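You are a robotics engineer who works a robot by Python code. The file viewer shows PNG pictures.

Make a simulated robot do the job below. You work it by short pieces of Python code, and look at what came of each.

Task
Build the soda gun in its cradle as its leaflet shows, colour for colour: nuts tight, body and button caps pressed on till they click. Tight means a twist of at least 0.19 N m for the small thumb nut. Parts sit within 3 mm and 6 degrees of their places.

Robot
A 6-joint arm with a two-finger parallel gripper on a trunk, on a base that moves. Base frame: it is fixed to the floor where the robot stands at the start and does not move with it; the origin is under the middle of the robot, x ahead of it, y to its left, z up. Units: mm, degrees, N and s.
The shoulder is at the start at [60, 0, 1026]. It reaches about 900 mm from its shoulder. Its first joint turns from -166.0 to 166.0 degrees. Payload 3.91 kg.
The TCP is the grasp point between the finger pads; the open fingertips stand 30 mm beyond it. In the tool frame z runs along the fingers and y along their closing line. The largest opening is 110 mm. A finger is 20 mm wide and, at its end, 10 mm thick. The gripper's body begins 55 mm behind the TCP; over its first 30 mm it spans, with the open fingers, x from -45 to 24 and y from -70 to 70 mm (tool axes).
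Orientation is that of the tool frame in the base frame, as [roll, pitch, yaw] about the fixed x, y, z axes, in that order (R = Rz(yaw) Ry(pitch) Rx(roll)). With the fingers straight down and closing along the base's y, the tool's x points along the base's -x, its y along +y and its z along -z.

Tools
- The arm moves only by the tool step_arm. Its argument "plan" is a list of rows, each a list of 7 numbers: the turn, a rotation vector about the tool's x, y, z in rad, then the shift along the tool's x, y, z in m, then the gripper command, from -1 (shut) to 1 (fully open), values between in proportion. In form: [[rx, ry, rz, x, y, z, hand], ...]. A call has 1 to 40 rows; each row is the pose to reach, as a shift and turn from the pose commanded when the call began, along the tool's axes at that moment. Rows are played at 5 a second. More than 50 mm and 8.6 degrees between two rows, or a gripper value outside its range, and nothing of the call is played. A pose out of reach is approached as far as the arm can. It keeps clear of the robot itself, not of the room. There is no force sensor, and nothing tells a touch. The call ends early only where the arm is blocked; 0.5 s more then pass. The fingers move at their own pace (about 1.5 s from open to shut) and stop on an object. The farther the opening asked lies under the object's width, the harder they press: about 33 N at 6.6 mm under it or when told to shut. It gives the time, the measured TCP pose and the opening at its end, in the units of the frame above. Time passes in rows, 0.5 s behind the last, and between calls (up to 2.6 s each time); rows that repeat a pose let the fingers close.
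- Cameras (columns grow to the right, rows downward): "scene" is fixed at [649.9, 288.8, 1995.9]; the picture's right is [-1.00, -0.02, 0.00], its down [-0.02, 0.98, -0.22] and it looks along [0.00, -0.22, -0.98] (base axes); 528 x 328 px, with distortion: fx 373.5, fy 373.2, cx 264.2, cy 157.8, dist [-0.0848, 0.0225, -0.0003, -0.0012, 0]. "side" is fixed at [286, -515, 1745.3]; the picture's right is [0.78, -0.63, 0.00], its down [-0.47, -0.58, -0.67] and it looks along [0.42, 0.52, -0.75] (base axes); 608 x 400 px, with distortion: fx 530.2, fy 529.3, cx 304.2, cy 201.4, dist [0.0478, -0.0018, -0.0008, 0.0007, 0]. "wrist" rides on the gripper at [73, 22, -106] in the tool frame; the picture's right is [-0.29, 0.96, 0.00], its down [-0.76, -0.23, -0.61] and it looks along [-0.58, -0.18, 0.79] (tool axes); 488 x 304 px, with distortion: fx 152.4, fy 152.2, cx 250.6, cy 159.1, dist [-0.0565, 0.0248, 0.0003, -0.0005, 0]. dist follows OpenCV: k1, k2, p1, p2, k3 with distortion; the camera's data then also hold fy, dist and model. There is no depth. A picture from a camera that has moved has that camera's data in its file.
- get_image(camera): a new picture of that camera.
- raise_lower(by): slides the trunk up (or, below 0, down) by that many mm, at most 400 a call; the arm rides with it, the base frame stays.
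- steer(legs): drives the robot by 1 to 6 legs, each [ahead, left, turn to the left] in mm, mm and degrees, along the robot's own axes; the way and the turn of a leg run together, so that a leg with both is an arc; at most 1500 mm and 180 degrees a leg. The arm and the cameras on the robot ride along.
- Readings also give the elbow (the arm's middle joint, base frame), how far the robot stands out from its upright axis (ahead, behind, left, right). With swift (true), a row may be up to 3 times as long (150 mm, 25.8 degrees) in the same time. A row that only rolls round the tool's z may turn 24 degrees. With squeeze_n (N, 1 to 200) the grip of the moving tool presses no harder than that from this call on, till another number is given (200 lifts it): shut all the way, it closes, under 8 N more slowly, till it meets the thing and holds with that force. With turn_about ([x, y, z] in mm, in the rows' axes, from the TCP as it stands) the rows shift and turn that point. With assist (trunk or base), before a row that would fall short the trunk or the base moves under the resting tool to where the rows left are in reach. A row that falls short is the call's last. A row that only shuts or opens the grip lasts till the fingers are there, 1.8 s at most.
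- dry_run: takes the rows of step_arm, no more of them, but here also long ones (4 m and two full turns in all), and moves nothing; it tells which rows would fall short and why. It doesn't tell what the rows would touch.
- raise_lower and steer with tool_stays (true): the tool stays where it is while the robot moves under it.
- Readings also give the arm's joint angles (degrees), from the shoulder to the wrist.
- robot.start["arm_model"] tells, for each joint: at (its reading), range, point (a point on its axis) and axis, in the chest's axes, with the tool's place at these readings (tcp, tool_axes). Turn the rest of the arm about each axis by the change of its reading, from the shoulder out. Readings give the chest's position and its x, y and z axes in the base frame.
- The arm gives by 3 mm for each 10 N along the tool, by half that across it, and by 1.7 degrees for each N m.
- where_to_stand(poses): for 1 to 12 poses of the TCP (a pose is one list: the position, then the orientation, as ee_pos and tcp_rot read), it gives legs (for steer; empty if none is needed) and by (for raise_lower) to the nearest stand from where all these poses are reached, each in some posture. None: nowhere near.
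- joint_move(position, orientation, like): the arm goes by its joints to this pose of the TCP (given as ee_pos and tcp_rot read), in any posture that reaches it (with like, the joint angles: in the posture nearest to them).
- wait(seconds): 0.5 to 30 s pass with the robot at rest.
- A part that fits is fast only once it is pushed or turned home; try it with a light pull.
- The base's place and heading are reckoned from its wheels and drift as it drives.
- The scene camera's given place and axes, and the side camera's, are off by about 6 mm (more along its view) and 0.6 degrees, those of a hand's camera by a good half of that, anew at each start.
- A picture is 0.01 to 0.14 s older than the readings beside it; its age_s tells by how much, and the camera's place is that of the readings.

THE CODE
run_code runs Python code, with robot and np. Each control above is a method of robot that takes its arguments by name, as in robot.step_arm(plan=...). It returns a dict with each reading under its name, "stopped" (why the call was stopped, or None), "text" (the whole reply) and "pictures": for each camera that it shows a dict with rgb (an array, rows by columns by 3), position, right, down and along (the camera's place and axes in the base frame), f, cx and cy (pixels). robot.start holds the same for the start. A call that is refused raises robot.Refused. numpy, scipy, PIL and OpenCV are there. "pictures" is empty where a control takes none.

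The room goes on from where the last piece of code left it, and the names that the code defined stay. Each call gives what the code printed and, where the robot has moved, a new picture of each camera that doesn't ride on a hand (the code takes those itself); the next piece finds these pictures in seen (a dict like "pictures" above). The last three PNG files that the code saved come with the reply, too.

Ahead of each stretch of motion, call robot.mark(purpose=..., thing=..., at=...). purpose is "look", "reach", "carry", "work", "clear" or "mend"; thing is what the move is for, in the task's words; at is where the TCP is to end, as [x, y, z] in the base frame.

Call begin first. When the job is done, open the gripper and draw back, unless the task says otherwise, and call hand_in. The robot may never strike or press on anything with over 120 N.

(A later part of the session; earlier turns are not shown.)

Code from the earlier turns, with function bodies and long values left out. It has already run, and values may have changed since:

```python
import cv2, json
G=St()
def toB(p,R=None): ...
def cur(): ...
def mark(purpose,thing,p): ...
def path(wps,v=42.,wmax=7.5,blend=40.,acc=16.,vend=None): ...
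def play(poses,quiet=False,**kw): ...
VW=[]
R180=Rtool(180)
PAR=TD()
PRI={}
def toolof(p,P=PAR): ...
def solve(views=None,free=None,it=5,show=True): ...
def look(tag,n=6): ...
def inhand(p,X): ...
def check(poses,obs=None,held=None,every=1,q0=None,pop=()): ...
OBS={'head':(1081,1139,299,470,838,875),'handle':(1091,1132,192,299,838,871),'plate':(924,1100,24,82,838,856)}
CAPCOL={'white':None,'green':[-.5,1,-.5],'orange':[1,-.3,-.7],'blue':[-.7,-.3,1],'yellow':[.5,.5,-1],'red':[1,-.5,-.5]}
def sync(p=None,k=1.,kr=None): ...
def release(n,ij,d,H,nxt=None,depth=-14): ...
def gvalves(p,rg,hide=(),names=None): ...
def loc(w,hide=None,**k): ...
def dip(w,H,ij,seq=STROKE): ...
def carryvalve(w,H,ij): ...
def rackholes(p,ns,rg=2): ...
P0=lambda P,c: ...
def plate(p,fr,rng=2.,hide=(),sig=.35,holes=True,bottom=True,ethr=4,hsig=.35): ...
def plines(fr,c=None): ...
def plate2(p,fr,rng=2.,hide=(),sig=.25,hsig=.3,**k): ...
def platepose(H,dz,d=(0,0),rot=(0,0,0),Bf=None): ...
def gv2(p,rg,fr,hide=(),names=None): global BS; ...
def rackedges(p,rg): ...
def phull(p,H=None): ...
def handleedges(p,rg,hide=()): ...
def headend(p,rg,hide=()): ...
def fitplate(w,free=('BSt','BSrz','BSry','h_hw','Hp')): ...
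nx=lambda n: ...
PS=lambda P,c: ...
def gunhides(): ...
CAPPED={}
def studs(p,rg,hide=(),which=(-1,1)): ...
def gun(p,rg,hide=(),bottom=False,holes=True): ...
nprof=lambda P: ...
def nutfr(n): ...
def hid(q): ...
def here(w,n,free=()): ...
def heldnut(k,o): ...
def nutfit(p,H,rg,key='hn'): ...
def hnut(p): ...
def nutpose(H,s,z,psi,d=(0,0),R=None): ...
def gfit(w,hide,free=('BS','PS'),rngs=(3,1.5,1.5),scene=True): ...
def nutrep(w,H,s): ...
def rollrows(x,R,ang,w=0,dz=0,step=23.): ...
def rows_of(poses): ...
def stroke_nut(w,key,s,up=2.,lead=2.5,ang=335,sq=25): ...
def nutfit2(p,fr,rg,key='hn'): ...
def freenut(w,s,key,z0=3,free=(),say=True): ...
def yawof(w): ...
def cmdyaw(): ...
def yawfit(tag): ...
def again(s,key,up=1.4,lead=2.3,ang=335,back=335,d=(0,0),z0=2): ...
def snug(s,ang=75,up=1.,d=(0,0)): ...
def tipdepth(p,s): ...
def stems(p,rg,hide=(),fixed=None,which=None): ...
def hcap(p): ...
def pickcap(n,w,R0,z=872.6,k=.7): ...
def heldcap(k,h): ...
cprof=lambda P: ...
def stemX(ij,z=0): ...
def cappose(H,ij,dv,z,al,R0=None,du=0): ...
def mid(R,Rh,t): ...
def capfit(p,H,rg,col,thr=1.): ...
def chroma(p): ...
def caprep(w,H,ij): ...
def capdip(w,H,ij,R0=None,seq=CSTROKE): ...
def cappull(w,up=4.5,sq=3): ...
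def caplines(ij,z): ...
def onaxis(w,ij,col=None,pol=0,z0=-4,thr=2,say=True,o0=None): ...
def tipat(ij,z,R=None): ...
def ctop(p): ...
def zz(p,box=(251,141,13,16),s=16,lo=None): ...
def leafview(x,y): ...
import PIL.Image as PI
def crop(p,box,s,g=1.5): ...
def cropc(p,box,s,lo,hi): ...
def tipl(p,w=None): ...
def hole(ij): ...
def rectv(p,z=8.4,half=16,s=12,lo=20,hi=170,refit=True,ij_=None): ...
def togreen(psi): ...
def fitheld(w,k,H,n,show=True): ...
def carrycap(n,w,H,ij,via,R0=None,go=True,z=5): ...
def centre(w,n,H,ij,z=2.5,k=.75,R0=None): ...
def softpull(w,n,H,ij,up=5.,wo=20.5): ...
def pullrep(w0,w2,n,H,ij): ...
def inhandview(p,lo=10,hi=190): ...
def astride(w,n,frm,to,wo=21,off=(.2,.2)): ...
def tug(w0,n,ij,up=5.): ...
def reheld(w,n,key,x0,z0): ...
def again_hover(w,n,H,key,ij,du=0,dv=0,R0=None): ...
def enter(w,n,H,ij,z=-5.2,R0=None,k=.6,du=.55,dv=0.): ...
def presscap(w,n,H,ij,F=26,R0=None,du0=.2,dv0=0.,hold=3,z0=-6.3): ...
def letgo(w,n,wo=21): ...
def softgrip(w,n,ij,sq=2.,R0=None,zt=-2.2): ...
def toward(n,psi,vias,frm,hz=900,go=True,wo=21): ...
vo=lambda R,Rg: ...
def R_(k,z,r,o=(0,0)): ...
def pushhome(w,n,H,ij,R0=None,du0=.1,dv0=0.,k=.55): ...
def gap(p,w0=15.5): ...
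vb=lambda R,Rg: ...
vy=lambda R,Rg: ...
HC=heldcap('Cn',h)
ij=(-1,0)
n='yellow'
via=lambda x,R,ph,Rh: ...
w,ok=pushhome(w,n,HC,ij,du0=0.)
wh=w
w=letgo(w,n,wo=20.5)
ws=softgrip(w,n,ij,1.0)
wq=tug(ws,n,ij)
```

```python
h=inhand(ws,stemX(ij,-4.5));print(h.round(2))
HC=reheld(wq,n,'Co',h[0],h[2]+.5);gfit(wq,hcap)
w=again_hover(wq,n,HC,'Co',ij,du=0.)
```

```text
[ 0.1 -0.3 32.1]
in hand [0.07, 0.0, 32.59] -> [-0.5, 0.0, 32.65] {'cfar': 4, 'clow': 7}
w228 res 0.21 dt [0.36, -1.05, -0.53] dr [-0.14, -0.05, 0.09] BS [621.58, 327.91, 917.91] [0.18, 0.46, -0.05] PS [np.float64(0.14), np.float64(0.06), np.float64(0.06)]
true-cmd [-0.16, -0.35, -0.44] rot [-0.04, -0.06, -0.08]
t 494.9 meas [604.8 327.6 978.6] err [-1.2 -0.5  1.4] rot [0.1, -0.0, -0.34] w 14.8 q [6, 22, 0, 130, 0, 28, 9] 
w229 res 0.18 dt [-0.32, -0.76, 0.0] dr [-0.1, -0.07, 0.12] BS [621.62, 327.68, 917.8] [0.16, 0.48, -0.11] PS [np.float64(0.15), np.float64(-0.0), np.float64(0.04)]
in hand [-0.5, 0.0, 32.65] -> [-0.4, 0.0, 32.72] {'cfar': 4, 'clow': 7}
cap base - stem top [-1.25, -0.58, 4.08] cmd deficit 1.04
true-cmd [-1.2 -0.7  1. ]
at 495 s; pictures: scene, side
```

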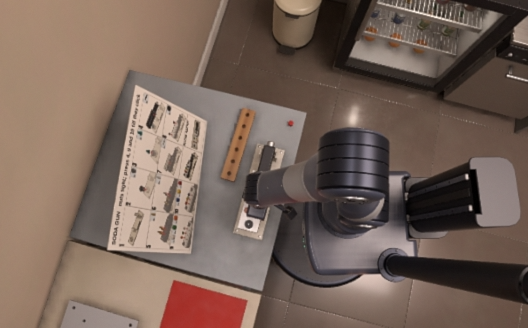

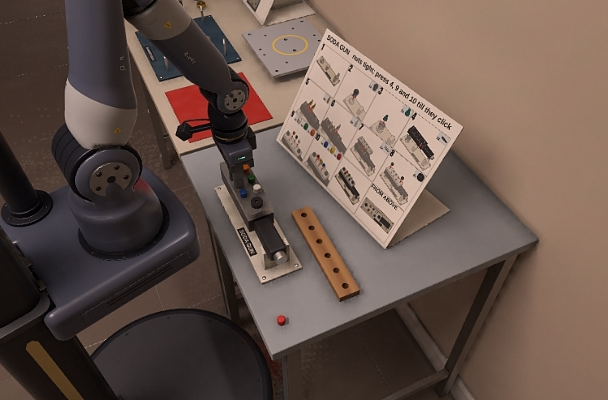

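```python
sync(w,k=[.6,.6,.5],kr=.5)
play([(*cappose(HC,ij,0,z,0,du=0.),0) for z in (3.6,3.)])
w=look('yellow centred');gfit(w,hcap);d=caprep(w,HC,ij);print('true-cmd',(toolof(w)[0]-cur()[0]).round(2))
if np.hypot(*d[:2])<.8:
    w,ok=pushhome(w,n,HC,ij,du0=0.);print(ok)
PI.fromarray(np.hstack([rectv(w,ij_=ij,lo=10,hi=170,s=13),cv2.resize(cropc(w,(225,112,277,164),8,10,170),(416,416))])).save('a.png')
```

```text
true-cmd [-1.17, -0.73, 1.04] rot [-0.07, -0.07, -0.07]
t 495.5 meas [606.9 328.8 977.6] err [0.7 0.8 0.4] rot [0.1, -0.0, -0.34] w 14.8 q [6, 22, 0, 130, 0, 28, 10] 
w230 res 0.18 dt [-0.42, -0.89, -0.37] dr [-0.1, -0.04, 0.07] BS [621.61, 327.8, 917.83] [0.18, 0.4, -0.1] PS [np.float64(0.15), np.float64(0.03), np.float64(0.04)]
cap base - stem top [-0.13, -0.37, 3.54] cmd deficit 0.55
true-cmd [-0.2 -0.2  0.6]
true-cmd [-0.25, -0.19, 0.55] rot [-0.12, -0.09, -0.08]
t 496.9 meas [607.4 329.4 969.3] err [1.6 1.3 3.1] rot [-0.0, -0.1, -0.14] w 14.8 q [6, 24, 0, 130, 0, 25, 9] 
w231 res 0.19 dt [-0.33, -0.53, -0.03] dr [-0.08, -0.03, 0.04] BS [621.51, 327.87, 917.85] [0.15, 0.47, -0.08] PS [np.float64(0.13), np.float64(0.05), np.float64(0.05)]
cap base - stem top [0.47, 0.22, -4.77] cmd deficit 3.27
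true-cmd [0.7 0.3 3.3]
t 498.0 meas [605.9 329.5 969.3] err [0.4 1.4 7.4] rot [0.0, -0.5, 0.06] w 14.8 q [5, 24, 0, 130, 0, 25, 10] 
w232 res 0.17 dt [-0.39, -1.22, -0.57] dr [-0.04, -0.0, -0.08] BS [621.46, 327.88, 917.83] [0.18, 0.44, -0.01] PS [np.float64(0.12), np.float64(0.05), np.float64(0.07)]
cap base - stem top [0.4, 0.78, -5.0] cmd deficit 7.27
true-cmd [0.6 0.8 7.3]
True
at 498 s; pictures: scene, side, a.png
```

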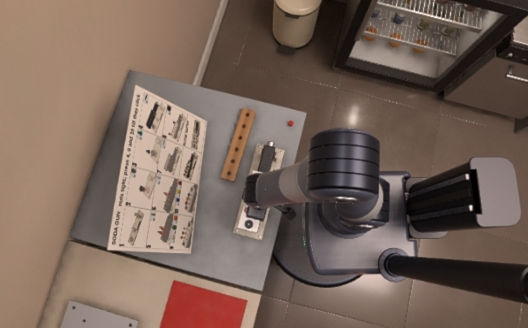

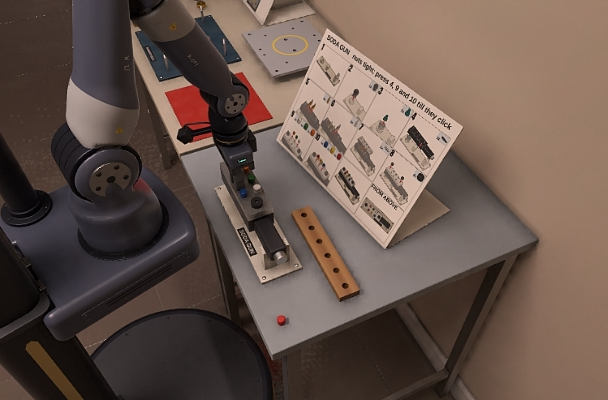

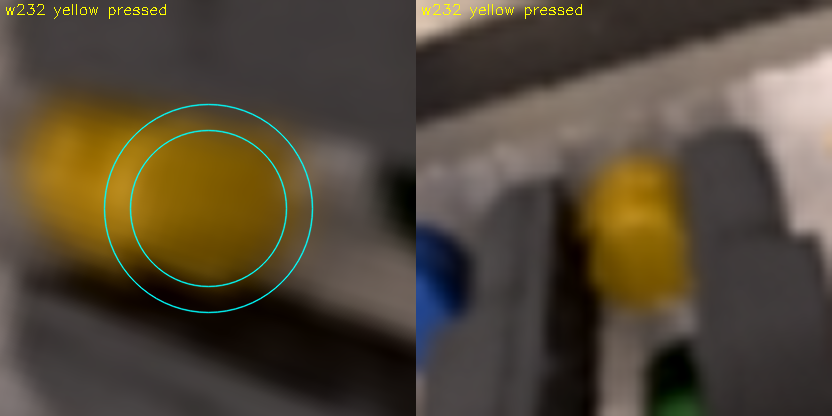

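```python
wh=w
w=letgo(w,n,wo=20.5)
ws=softgrip(w,n,ij,1.0)
print('gap hard',gap(wh).round(2),'soft',gap(ws).round(2),'w',ws['w'])
```

```text
w233 res 0.18 dt [1.01, -0.53, -0.61] dr [-0.06, -0.02, 0.04] BS [621.5, 327.82, 917.85] [0.19, 0.41, -0.15] PS [np.float64(0.13), np.float64(0.03), np.float64(0.03)]
[-0.4  0.5 26.4]
true-cmd [0.02, -0.16, -0.95] rot [0.38, -0.21, -0.06]
t 500.8 meas [608.2 328.4 969.5] err [1.5 0.3 0.2] rot [0.5, -0.2, -0.14] w 15.5 q [6, 24, 0, 130, 1, 25, 8] 
w234 res 0.20 dt [-0.77, -1.36, -0.78] dr [-0.09, -0.0, 0.05] BS [621.54, 327.8, 917.85] [0.2, 0.44, -0.11] PS [np.float64(0.13), np.float64(0.03), np.float64(0.04)]
[ 1.2 -0.4 26.8]
gap hard [ 0.4 -4.4 -1.1 -1.2] soft [ 0.8  4.8 -0.8 -0.8] w 15.5
at 501 s; pictures: scene, side
```

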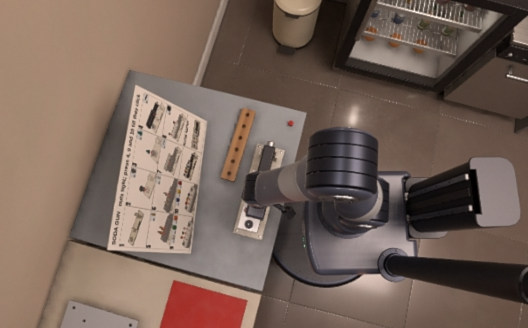

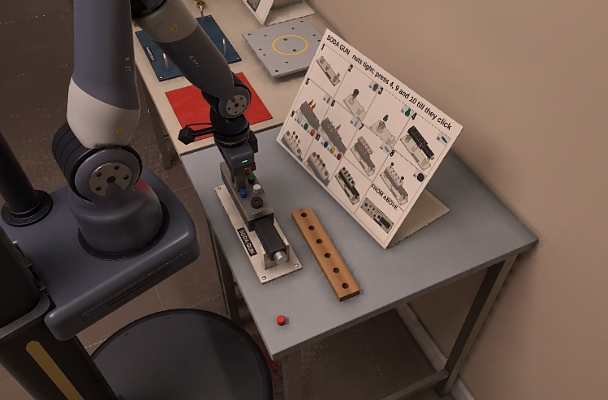

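```python
r=robot.wait(seconds=1.5);G.last=r;print(r['grip_width']);print(r['text'][:900])
ws2=look('yellow soft2');gfit(ws2,hcap);print(ws2['w'],gap(ws2).round(2))
```

```text
15.5
time_s: 502.3
ee_pos: [658.1, 162.8, 969.4]
tcp_rot: [179.5, 0.2, 166.0]
grip_width: 15.5
joint angles: [6.0, 24.3, 0.0, 130.2, 0.9, 25.3, 8.2]
elbow: [539.8, 174.3, 1489.3]
trunk travel left (down, up): [-586.0, 4.0]
robot x, y, heading: [358.1, 182.5, 0.8]
stands out: [349.0, 296.0, 296.0, 296.0]
chest position: [357.2, 181.3, 1145.5]
chest axes: [[0.9998, 0.0179, -0.0003], [-0.0179, 0.9998, -0.0004], [0.0003, 0.0004, 1.0]]
w235 res 0.19 dt [-0.8, -1.4, -0.78] dr [-0.08, -0.0, 0.05] BS [621.51, 327.83, 917.85] [0.19, 0.46, -0.11] PS [np.float64(0.13), np.float64(0.04), np.float64(0.04)]
15.5 [ 0.8  4.8 -0.8 -0.8]
at 502 s; pictures: scene, side
```

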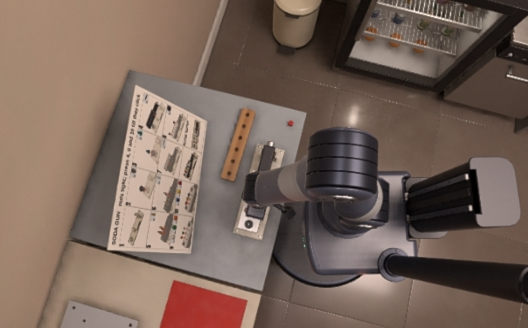

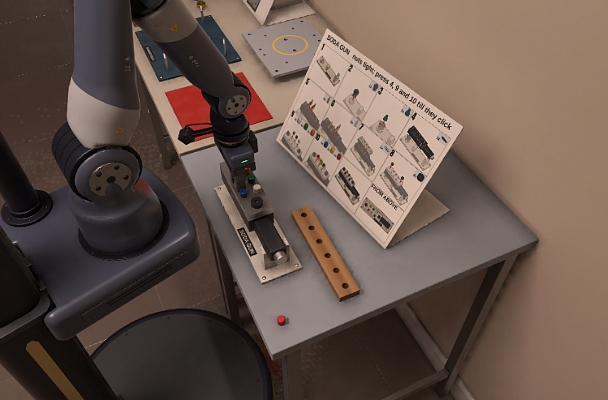

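```python
wq=tug(ws2,n,ij,up=4.);print('w',wq['w'],gap(wq).round(2))
```

```text
t 503.6 meas [605.9 330.  970.6] err [-0.9  1.9 -2.7] rot [0.4, -0.1, -0.14] w 15.6 q [6, 24, 0, 130, 1, 26, 9] 
w236 res 0.20 dt [0.23, -1.48, 0.18] dr [-0.03, 0.01, 0.03] BS [621.11, 327.97, 917.8] [0.15, 0.45, 0.06] PS [np.float64(0.03), np.float64(0.07), np.float64(0.1)]
hand rose [-1.5  0.8  3. ] true-cmd [-0.7  0.3 -2. ]
cap slid in the fingers by 1.21 [32.3 33.5]
w 15.6 [ 0.9 -4.1 -0.7 -0.7]
at 504 s; pictures: scene, side, a.png
```

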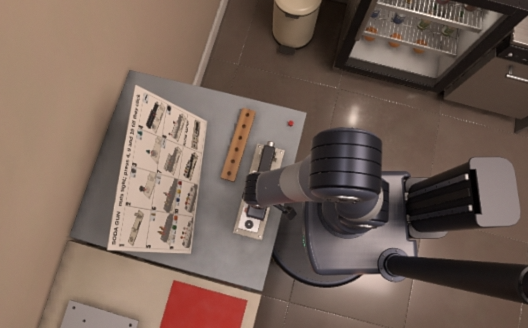

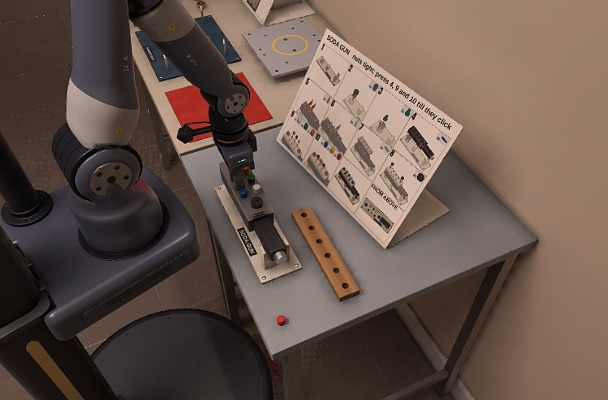

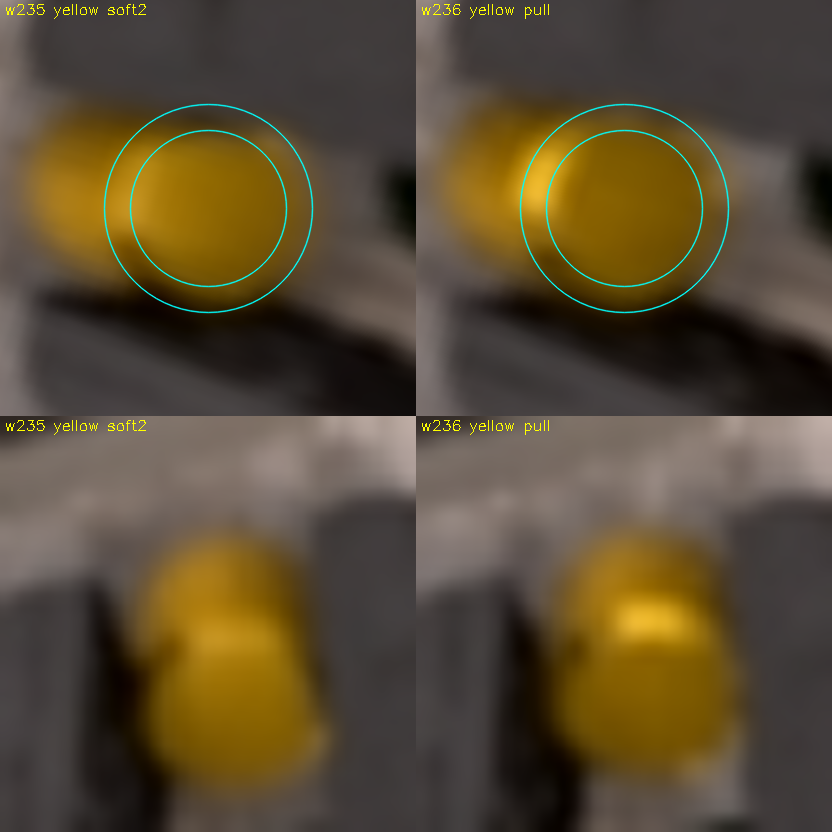

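```python
byid={p['id']:p for p in (VW.values() if isinstance(VW,dict) else VW)}
def capz(p,ij,n):
    gfit_quiet(p)
    PAR['Cgz']=-5.;PRI['Cgz']=(-5,6)
    Hg=lambda P,c:(stemX(ij)+[0,0,P['Cgz']],np.eye(3))
    q=dict(p);q['obs']={}
    for rg in(3.,2,1.5): capfit(q,Hg,rg,CAPCOL[n]);solve([q],lambda a:a=='Cgz',show=False)
    return PAR['Cgz'],(toolof(p)[0]-stemX(ij)),{a:len(b['t']) for a,b in q['obs'].items()}
import io,contextlib
def gfit_quiet(p):
    with contextlib.redirect_stdout(io.StringIO()): gfit(p,hcap)
for i,jj,nn in [(217,(-1,-1),'blue'),(218,(-1,-1),'blue'),(219,(-1,-1),'blue')]+[(i,(-1,0),'yellow') for i in(225,226,227,228,232,233,234,235,236)]:
    z,t,c=capz(byid[i],jj,nn);print(i,byid[i]['tag'],'cap z %.2f'%z,'hand',t.round(2).tolist(),c)
```

```text
217 blue free cap z -3.68 hand [0.13, 1.47, 26.61] {'cfar': 10, 'clow': 13}
218 blue soft cap z -3.15 hand [0.13, 0.09, 27.33] {'cfar': 5, 'clow': 7}
219 blue pull cap z -2.07 hand [0.68, 0.79, 31.4] {'cfar': 5, 'clow': 8}
225 yellow pressed cap z -4.00 hand [1.62, 0.19, 28.61] {'cfar': 3, 'clow': 8}
226 yellow free cap z -4.19 hand [0.31, -0.42, 27.49] {'cfar': 8, 'clow': 12}
227 yellow soft cap z -3.84 hand [0.01, 0.27, 27.69] {'cfar': 5, 'clow': 7}
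228 yellow pull cap z 0.77 hand [0.1, -0.18, 32.26] {'cfar': 4, 'clow': 7}
232 yellow pressed cap z -4.09 hand [-0.26, 0.81, 27.71] {'cfar': 3, 'clow': 7}
233 yellow free cap z -3.78 hand [-0.44, 0.45, 26.45] {'cfar': 9, 'clow': 12}
234 yellow soft cap z -3.20 hand [1.17, -0.44, 26.79] {'cfar': 4, 'clow': 7}
235 yellow soft2 cap z -3.21 hand [1.16, -0.5, 26.8] {'cfar': 4, 'clow': 7}
236 yellow pull cap z -3.57 hand [0.04, 0.16, 29.81] {'cfar': 5, 'clow': 6}
at 504 s; pictures: none, as the robot has not moved
```

```python
gfit(wq,hcap)
CAPPED[ij]='yellow';X=stemX(ij);OBS['yellowc']=(X[0]-9,X[0]+9,X[1]-9,X[1]+9,934,951)
print({k:np.round(v).tolist() for k,v in OBS.items()})
vr=lambda R,Rg:[(np.r_[600,235,1012],Rg,25),(np.r_[nx('red')+[4,45],985],Rg,28)]
toward('red',180,vr,'yellow',go=False,wo=20.5)
```

```text
w236 res 0.20 dt [0.23, -1.47, 0.19] dr [-0.03, 0.01, 0.03] BS [621.11, 327.97, 917.8] [0.15, 0.45, 0.05] PS [np.float64(0.03), np.float64(0.07), np.float64(0.1)]
{'rack': [700, 747, 35, 278, 838, 856], 'fork': [590, 652, 155, 181, 838, 900], 'block': [601, 641, 291, 315, 838, 882], 'head': [593, 650, 243, 414, 880, 934], 'handle': [601, 641, 137, 244, 880, 914], 's1': [609.0, 634.0, 384.0, 409.0, 934.0, 949.0], 's2': [609.0, 634.0, 247.0, 272.0, 934.0, 949.0], 'v1': [634.0, 640.0, 358.0, 364.0, 930.0, 942.0], 'v3': [604.0, 610.0, 358.0, 364.0, 930.0, 942.0], 'v4': [634.0, 640.0, 325.0, 331.0, 930.0, 942.0], 'v6': [604.0, 610.0, 326.0, 332.0, 930.0, 942.0], 'v2': [634.0, 640.0, 293.0, 299.0, 930.0, 942.0], 'v5': [604.0, 610.0, 294.0, 300.0, 930.0, 942.0], 'white': [627.0, 645.0, 287.0, 305.0, 934.0, 951.0], 'greenc': [627.0, 645.0, 319.0, 337.0, 934.0, 951.0], 'orangec': [628.0, 646.0, 352.0, 370.0, 934.0, 951.0], 'bluec': [598.0, 616.0, 287.0, 305.0, 934.0, 951.0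], 'yellowc': [597.0, 615.0, 319.0, 337.0, 934.0, 951.0]}
12 rows; max dq 10 qmin [8.0, 15.0, 0.0, 115.0, 0.0, 16.0, -50.0] qmax [64.0, 49.0, 0.0, 130.0, 0.0, 36.0, 7.0] end [64.0, 49.0, 0.0, 115.0, 0.0, 16.0, -50.0]
   bluecfing:26@0 yellowcfing:26@0 whitefing:28@0 greencfing:29@0 s2fing:31@2 orangecfing:31@0 handlepalm:32@11
at 504 s; pictures: none, as the robot has not moved
```

```python
w,q=toward('red',180,vr,'yellow',wo=20.5)
PI.fromarray(cv2.resize(cropc(w,(130,40,370,220),4,10,220),(960,720))).save('a.png')
```

```text
12 rows; max dq 10 qmin [8.0, 15.0, 0.0, 115.0, 0.0, 16.0, -50.0] qmax [64.0, 49.0, 0.0, 130.0, 0.0, 36.0, 7.0] end [64.0, 49.0, 0.0, 115.0, 0.0, 16.0, -50.0]
   bluecfing:26@0 yellowcfing:26@0 whitefing:28@0 greencfing:29@0 s2fing:31@2 orangecfing:31@0 handlepalm:32@11
t 507.9 meas [579.8  47.5 897.1] err [ 1.6  1.7 -2.9] rot [0.3, -0.0, -0.14] w 28.4 q [64, 44, 0, 116, 0, 21, -50] 
w237 res 0.25 dt [-0.29, -2.51, 0.1] dr [-0.06, -0.02, 0.02] BS [621.11, 327.97, 917.8] [0.15, 0.45, 0.05] PS [np.float64(0.03), np.float64(0.07), np.float64(0.1)]
red [578.9, 46.28] shift [0.73, 0.5]
true-cmd [ 1.4 -0.7 -1.4]
at 508 s; pictures: scene, side, a.png
```

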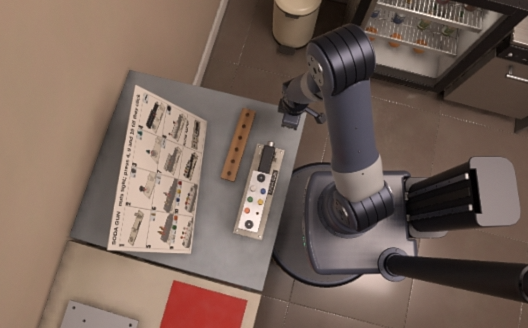

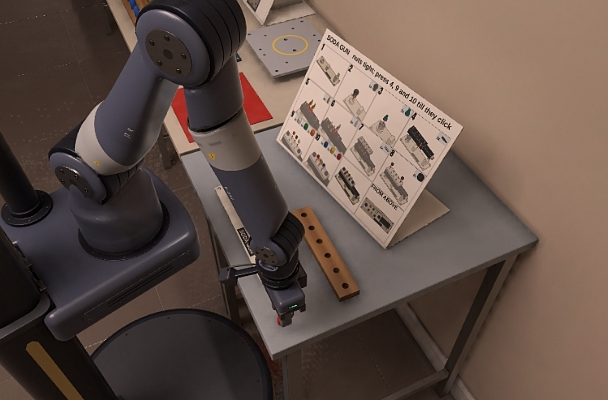

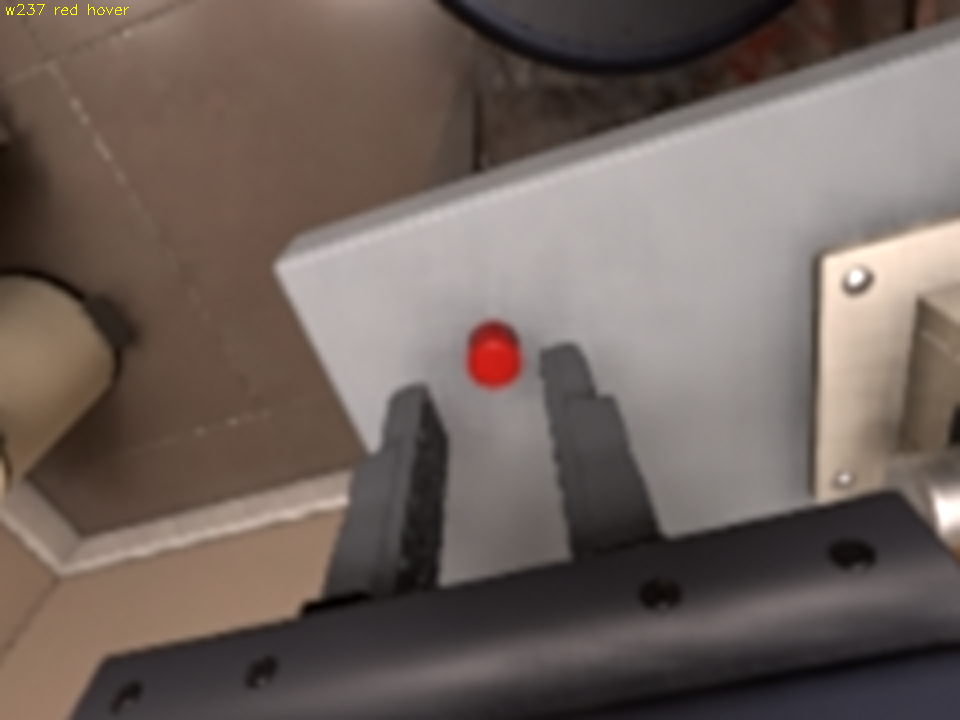

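```python
wp4,h=pickcap('red',w,R180,z=873.2)
HC=heldcap('Cp',h);_=fitheld(wp4,'Cp',HC,'red')
ij=(-1,1);n='red'
via=lambda x,R,ph,Rh:[(np.r_[x[:2]+[2,15],960],R,0),(np.r_[596,200,1012],R,0),(np.r_[ph[:2]+[0,-22],1012],Rh,0)]
carrycap('red',wp4,HC,ij,via,go=False,z=4.5)
PI.fromarray(cv2.resize(cropc(wp4,(215,102,287,174),8,10,200),(576,576))).save('a.png')
```

```text
true-cmd [1.42, -0.7, -1.42] rot [0.16, -0.06, -0.04]
t 509.3 meas [578.7  49.2 872.8] err [-0.2  2.9 -0.4] rot [0.3, -0.0, -0.14] w 14.6 q [64, 49, 0, 115, 0, 16, -50] 
w238 res 0.11 dt [0.04, -1.36, -0.67] dr [-0.19, 0.01, 0.08] BS [621.11, 327.97, 917.8] [0.15, 0.45, 0.05] PS [np.float64(0.03), np.float64(0.07), np.float64(0.1)]
expected base in hand [-0.55, -1.87, 32.35]
in hand [-0.55, 0.0, 32.35] -> [-1.25, 0.0, 32.38] {'cfar': 3, 'clow': 6}
true-cmd [-0.54, 1.86, -1.17] rot [0.03, 0.02, -0.01]
14 rows; max dq 10 qmin [-2.0, 14.0, 0.0, 115.0, -0.0, 18.0, -49.0] qmax [64.0, 47.0, 0.0, 130.0, -0.0, 36.0, 17.0] end [-2.0, 23.0, 0.0, 129.0, -0.0, 28.0, 17.0]
   v3held:3@13 v3fing:6@13 headheld:10@13 yellowcfing:13@13 orangecfing:13@13 s1fing:13@13 headfing:14@13
at 509 s; pictures: scene, side, a.png
```

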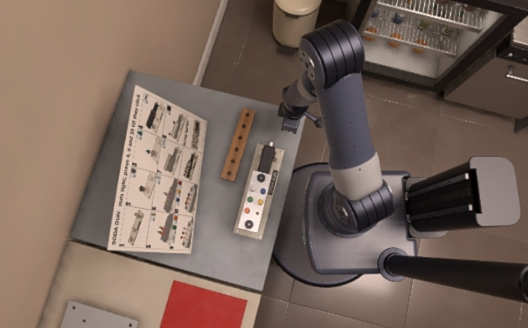

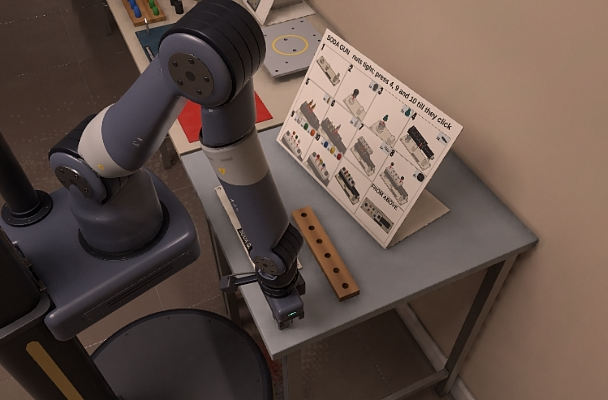

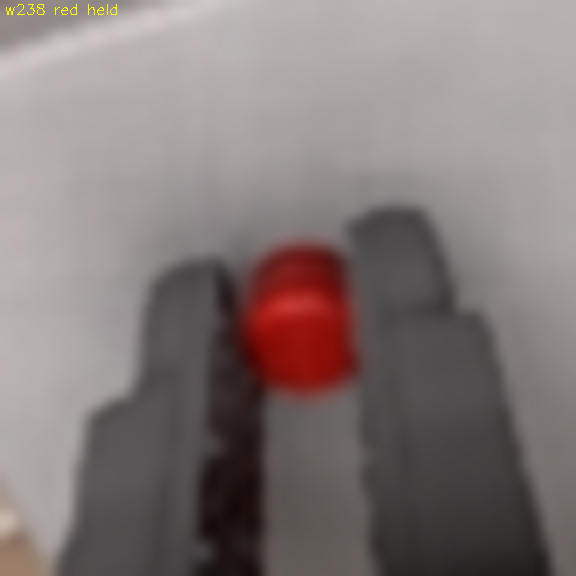

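```python
w=carrycap('red',wp4,HC,ij,via,z=5.5)
_=fitheld(w,'Cp',HC,'red');d=caprep(w,HC,ij)
PI.fromarray(np.hstack([rectv(w,ij_=ij,lo=10,hi=170,s=13),cv2.resize(cropc(w,(225,112,277,164),8,10,170),(416,416))])).save('a.png')
```

```text
true-cmd [-0.43, 1.49, -0.94] rot [0.02, 0.02, -0.01]
14 rows; max dq 10 qmin [-2.0, 14.0, 0.0, 115.0, -0.0, 18.0, -49.0] qmax [64.0, 47.0, 0.0, 130.0, -0.0, 36.0, 17.0] end [-2.0, 22.0, 0.0, 129.0, -0.0, 29.0, 17.0]
   v3held:4@13 v3fing:7@13 headheld:11@13 yellowcfing:13@13 orangecfing:13@13 s1fing:13@13 yellowcheld:15@12
t 513.3 meas [603.5 360.7 979.2] err [-1.2  0.4 -0.2] rot [0.3, -0.0, -0.14] w 14.6 q [-2, 22, 0, 129, 0, 28, 16] 
w239 res 0.18 dt [-0.06, -0.42, -0.14] dr [-0.13, -0.02, 0.03] BS [621.24, 327.99, 917.82] [0.13, 0.38, 0.19] PS [np.float64(0.06), np.float64(0.08), np.float64(0.15)]
cap base - stem top [-1.17, 0.45, 4.83] cmd deficit -0.68
true-cmd [-1.2  0.4 -0.7]
in hand [-1.25, 0.0, 32.38] -> [-1.11, 0.0, 32.45] {'cfar': 3, 'clow': 7}
cap base - stem top [-1.31, 0.45, 4.76] cmd deficit -0.68
at 513 s; pictures: scene, side, a.png
```

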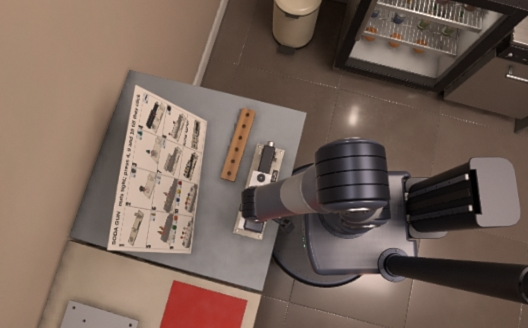

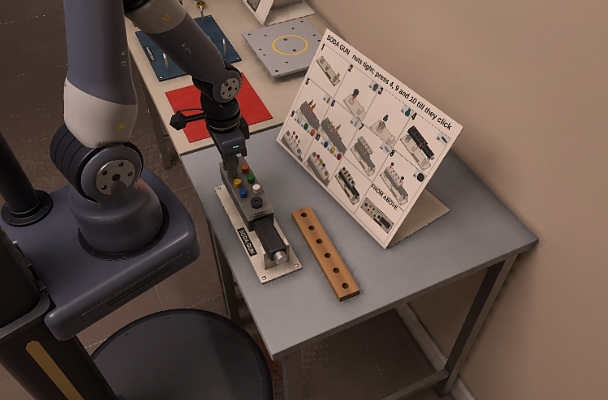

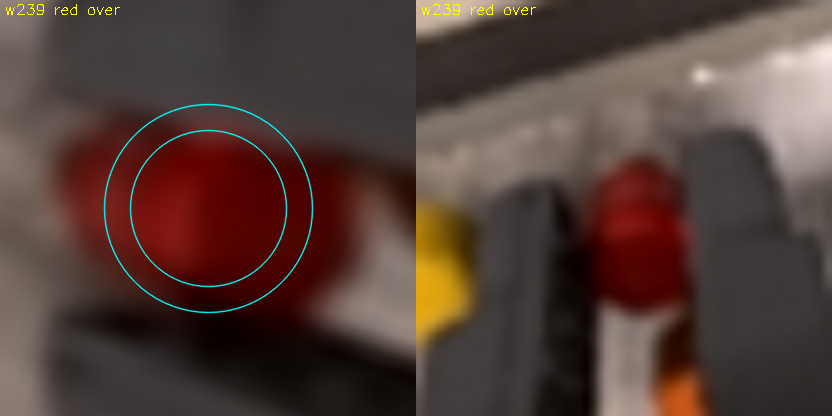

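```python
sync(w,k=[.6,.6,.5],kr=.5)
play([(*cappose(HC,ij,0,z,0,du=0.),0) for z in (4.2,3.1)])
w=look('red centred');gfit(w,hcap);d=caprep(w,HC,ij);print('true-cmd',(toolof(w)[0]-cur()[0]).round(2))
if np.hypot(*d[:2])<.8:
    w,ok=pushhome(w,n,HC,ij,du0=0.);print(ok)
PI.fromarray(np.hstack([rectv(w,ij_=ij,lo=10,hi=170,s=13),cv2.resize(cropc(w,(225,112,277,164),8,10,170),(416,416))])).save('a.png')
```

```text
true-cmd [-1.2, 0.4, -0.68] rot [0.12, -0.03, -0.07]
t 513.9 meas [605.2 362.4 978.1] err [0.3 2.2 1. ] rot [0.1, 0.1, -0.14] w 14.6 q [-2, 23, 0, 129, 0, 28, 17] 
w240 res 0.16 dt [-0.06, -1.78, -0.49] dr [-0.09, -0.01, 0.02] BS [621.21, 328.09, 917.78] [0.16, 0.39, 0.11] PS [np.float64(0.05), np.float64(0.1), np.float64(0.12)]
cap base - stem top [-0.17, 0.74, 3.55] cmd deficit 0.43
true-cmd [-0.1  0.8  0.4]
true-cmd [-0.14, 0.83, 0.43] rot [0.05, 0.06, -0.09]
t 515.4 meas [605.  360.5 969.4] err [0.5 0.2 3.5] rot [0.3, -0.1, -0.14] w 14.6 q [-2, 25, 0, 129, 1, 26, 16] 
w241 res 0.15 dt [0.5, -0.53, -1.03] dr [-0.19, 0.01, 0.03] BS [621.18, 328.03, 917.91] [0.15, 0.35, 0.08] PS [np.float64(0.04), np.float64(0.09), np.float64(0.11)]
cap base - stem top [0.58, 0.39, -5.59] cmd deficit 2.53
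true-cmd [0.9 0.3 2.5]
t 516.4 meas [605.  360.5 969.3] err [0.6 0.2 7.5] rot [0.3, -0.2, -0.14] w 14.6 q [-2, 25, 0, 129, 1, 26, 16] 
w242 res 0.18 dt [0.62, -0.57, -1.26] dr [-0.1, 0.01, 0.01] BS [621.24, 328.22, 917.86] [0.13, 0.34, 0.18] PS [np.float64(0.06), np.float64(0.13), np.float64(0.15)]
cap base - stem top [0.74, 0.22, -5.85] cmd deficit 6.39
true-cmd [1.1 0.2 6.4]
True
at 516 s; pictures: scene, side, a.png
```

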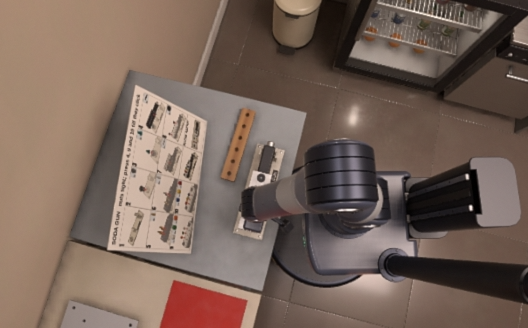

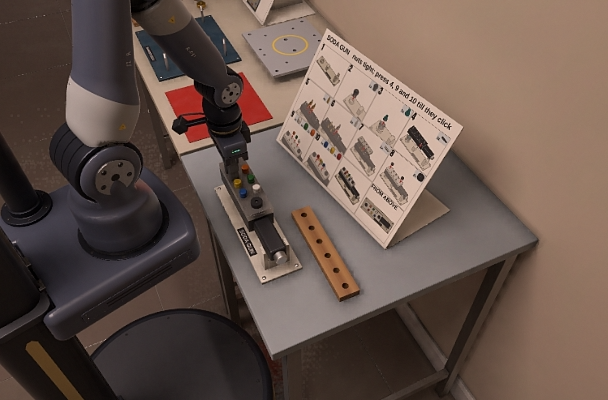

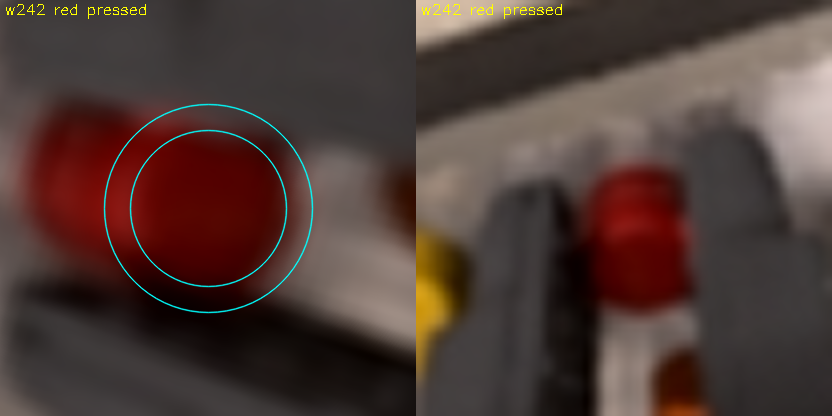

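```python
wh=w
wf=letgo(w,n,wo=20.5)
ws=softgrip(wf,n,ij,1.0)
print('gap hard',gap(wh).round(2),'soft',gap(ws).round(2),'w',ws['w'])
```

```text
w243 res 0.16 dt [-0.48, -0.65, -1.31] dr [-0.13, 0.03, 0.01] BS [621.22, 328.24, 917.89] [0.14, 0.33, 0.14] PS [np.float64(0.05), np.float64(0.14), np.float64(0.13)]
[ 0.1  0.8 25.9]
true-cmd [0.85, 0.83, -0.31] rot [-0.07, 0.02, -0.02]
t 519.8 meas [605.9 362.2 968.5] err [-0.4  1.6 -0.9] rot [-0.0, 0.0, -0.04] w 15.6 q [-2, 25, 0, 129, 0, 26, 17] 
w244 res 0.18 dt [-0.14, -1.38, 0.29] dr [-0.15, 0.0, -0.0] BS [621.24, 328.17, 917.83] [0.15, 0.34, 0.16] PS [np.float64(0.06), np.float64(0.12), np.float64(0.14)]
[-0.1  0.7 27.6]
gap hard [ 0.6 -0.7 -1.1 -1.2] soft [ 1.  -4.1  4.3 -0.8] w 15.6
at 520 s; pictures: scene, side
```

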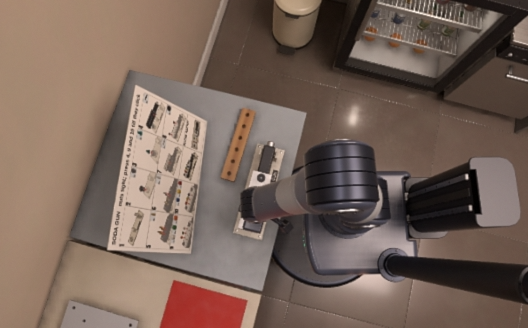

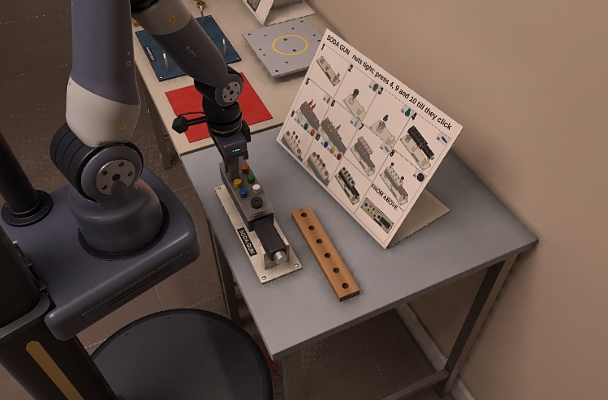

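```python
wq=tug(ws,n,ij,up=4.);print('w',wq['w'],gap(wq).round(2))
for p in (wf,ws,wq):
    z,t,c=capz(p,ij,n);print(p['tag'],'cap z %.2f'%z,'hand',t.round(2).tolist(),c)
```

```text
t 521.1 meas [607.4 361.3 973.1] err [ 1.1  0.8 -0.3] rot [-0.0, 0.0, -0.04] w 15.7 q [-2, 24, 0, 129, 0, 27, 17] 
w245 res 0.16 dt [-0.14, -0.28, -1.44] dr [-0.08, -0.0, 0.04] BS [621.32, 327.94, 917.83] [0.16, 0.35, 0.11] PS [np.float64(0.08), np.float64(0.06), np.float64(0.12)]
hand rose [ 1.1 -0.4  2.5] true-cmd [ 0.7  0.1 -1.8]
cap slid in the fingers by 1.54 [32.1 33.6]
w 15.7 [ 0.9  4.6 -0.9 -0.8]
red free cap z -4.40 hand [0.05, 0.82, 25.94] {'cfar': 10, 'clow': 12}
red soft cap z -4.72 hand [-0.05, 0.65, 27.55] {'cfar': 5, 'clow': 6}
red pull cap z -1.62 hand [0.91, 0.48, 30.04] {'cfar': 5, 'clow': 8}
at 521 s; pictures: scene, side, a.png
```

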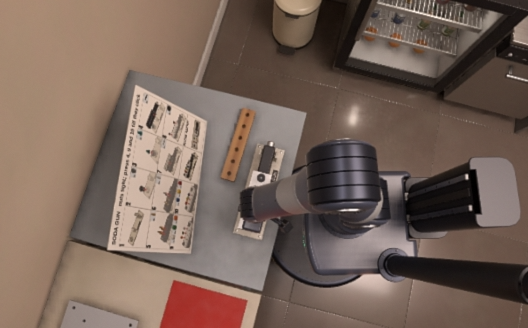

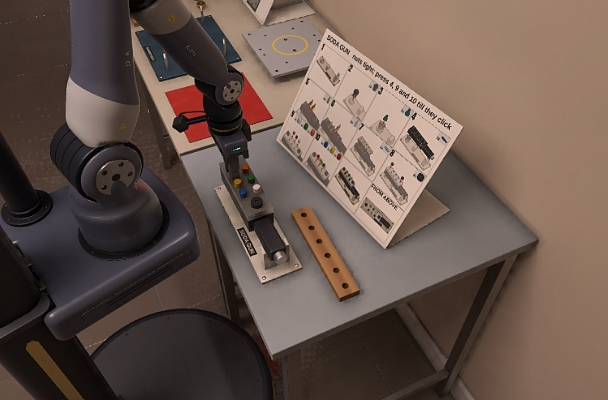

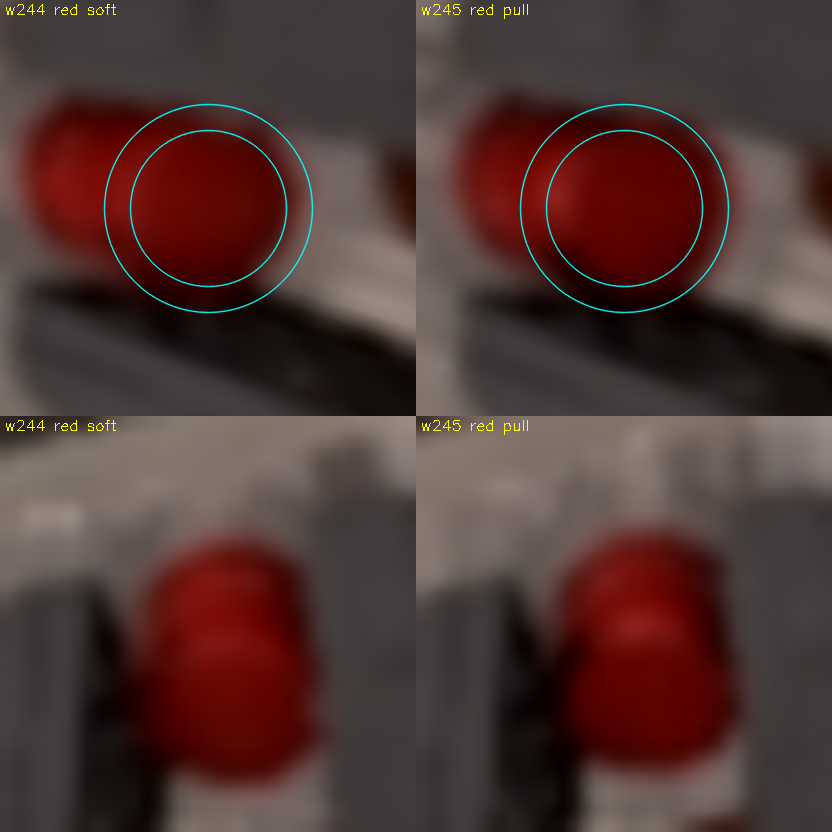

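```python
x,R=cur();play([(x+[-.2*k,0,k],R,0) for k in (1,2,3)])
wq2=look('red pull2');gfit(wq2,hcap);print('w',wq2['w'],'true-cmd',(toolof(wq2)[0]-cur()[0]).round(2))
def slid(ps,n):
    HT=heldcap('Ct',[0,0,33.]);PRI['Ctx']=(0,.02);PRI['Ctz']=(33,6);zs=[]
    for p in ps:
        q=dict(p);q['obs']={}
        for rg in(3.,2,1.5): capfit(q,HT,rg,CAPCOL[n]);solve([q],lambda a:a in('Ctx','Ctz'),show=False)
        zs.append(round(float(PAR['Ctz']),2))
    return zs
print('in fingers',slid((ws,wq,wq2),n))
for p in (ws,wq,wq2):
    z,t,c=capz(p,ij,n);print(p['tag'],'cap z %.2f'%z,'hand',t.round(2).tolist(),c)
PI.fromarray(np.vstack([np.hstack([rectv(p,ij_=ij,lo=10,hi=170,s=13) for p in (ws,wq,wq2)]),np.hstack([cv2.resize(cropc(p,(235,122,267,154),13,10,170),(416,416)) for p in (ws,wq,wq2)])])).save('a.png')
```

```text
t 521.8 meas [605.6 361.4 975.2] err [-0.1  0.9 -1.2] rot [-0.1, 0.1, -0.04] w 15.6 q [-2, 23, 0, 129, 0, 28, 17] 
w246 res 0.17 dt [1.01, -0.64, -1.05] dr [-0.07, -0.03, 0.01] BS [621.26, 328.1, 917.85] [0.14, 0.41, 0.15] PS [np.float64(0.06), np.float64(0.1), np.float64(0.13)]
w 15.6 true-cmd [ 0.8  0.4 -2. ]
in fingers [32.07, 33.61, 36.23]
red soft cap z -4.74 hand [-0.06, 0.65, 27.55] {'cfar': 5, 'clow': 6}
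red pull cap z -1.62 hand [0.91, 0.48, 30.04] {'cfar': 5, 'clow': 8}
red pull2 cap z -2.67 hand [0.42, 0.61, 32.81] {'cfar': 5, 'clow': 8}
at 522 s; pictures: scene, side, a.png
```

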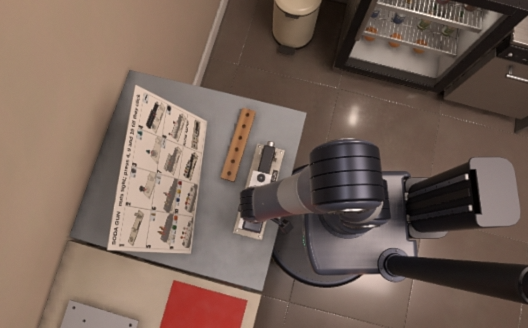

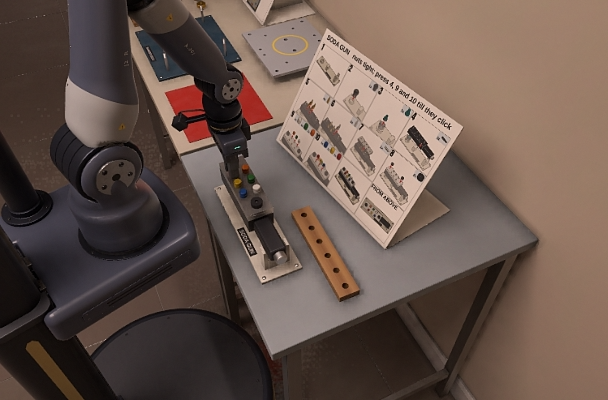

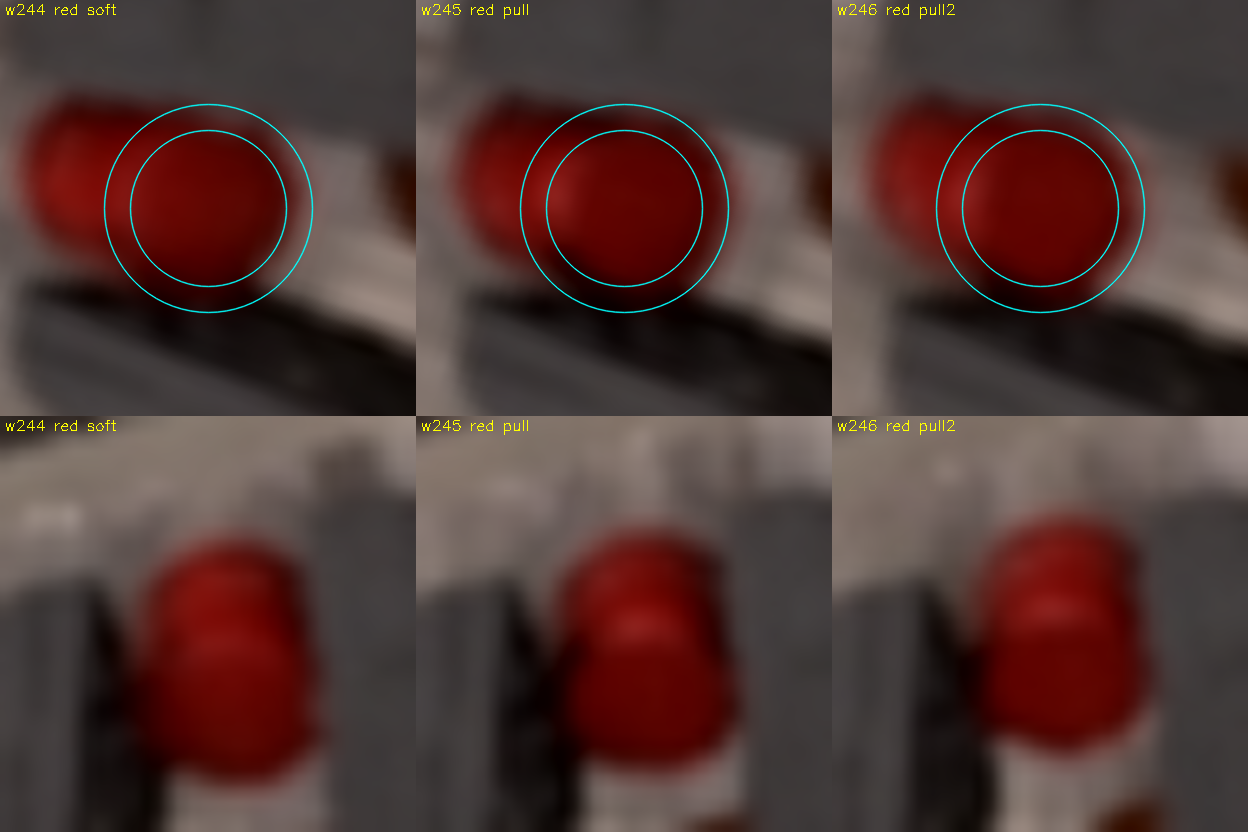

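```python
CAPPED[ij]='red';X=stemX(ij);OBS['redc']=(X[0]-9,X[0]+9,X[1]-9,X[1]+9,934,951)
x,R=cur()
end1=np.array([612.,340.,1015.]);end2=np.array([600.,335.,1090.])
pre=[(x,R,20.5),(x+[0,0,4],R,20.5)]
G0=(G.p.copy(),G.R.copy(),G.w);G.p,G.R=toB(x+[0,0,4],R);G.w=20.5
ps=path([(x+[0,0,24],R,21),(end1,R,60)],vend=14,acc=16)
G.p,G.R,G.w=G0
print([(np.round(p).tolist(),round(w_)) for p,_,w_ in ps])
check(ps+[(end2,R,100)])
```

```text
[([606.0, 361.0, 987.0], 21), ([607.0, 356.0, 1003.0], 28), ([611.0, 345.0, 1012.0], 51), ([612.0, 340.0, 1015.0], 60)]
5 rows; max dq 18 qmin [-2.0, 1.0, 0.0, 124.0, 0.0, 31.0, 11.0] qmax [4.0, 21.0, 0.0, 129.0, 0.0, 56.0, 17.0] end [4.0, 1.0, 0.0, 124.0, 0.0, 56.0, 11.0]
   redcfing:6@0 yellowcfing:7@0 s1fing:8@0 greencfing:14@0 orangecfing:14@0 v3fing:17@0 v6fing:17@0
at 522 s; pictures: none, as the robot has not moved
```

```python
mark('clear','red button cap',end2)
play(pre,squeeze_n=200,quiet=True);play(ps)
wF=look('final',8);gfit(wF,lambda w:[])
PI.fromarray(cv2.resize(cropc(wF,(150,90,350,230),6,10,235),(1200,840))).save('a.png')
for jj,nn in CAPPED.items():
    PAR['Cgz']=-4.;PRI['Cgz']=(-4,6)
    Hg=lambda P,c:(stemX(jj)+[0,0,P['Cgz']],np.eye(3))
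    q=dict(wF);q['obs']={}
    try:
        for rg in(3.,2,1.5): capfit(q,Hg,rg,CAPCOL[nn]);solve([q],lambda a:a=='Cgz',show=False)
        print(jj,nn,round(PAR['Cgz'],2),{a:len(b['t']) for a,b in q['obs'].items()})
    except Exception as e: print(jj,nn,'err',e)
```

```text
t 523.9 meas [ 611.6  341.5 1015.1] err [-0.4  1.5  0.1] rot [0.0, 0.0, 0.06] w 60.3 q [3, 15, 0, 127, 0, 38, 12] 
w247 res 0.15 dt [0.05, -1.76, -0.41] dr [-0.12, -0.03, 0.03] BS [621.18, 328.05, 917.8] [0.19, 0.43, 0.11] PS [np.float64(0.04), np.float64(0.09), np.float64(0.12)]
(1, -1) white err zero-size array to reduction operation maximum which has no identity
(1, 0) green -5.92 {'cfar': 15}
(1, 1) orange -3.82 {'cfar': 15, 'clow': 8}
(-1, -1) blue -4.6 {'cfar': 15, 'clow': 10}
(-1, 0) yellow -5.14 {'cfar': 15, 'clow': 8}
(-1, 1) red -6.19 {'cfar': 15, 'clow': 4}
at 524 s; pictures: scene, side, a.png
```

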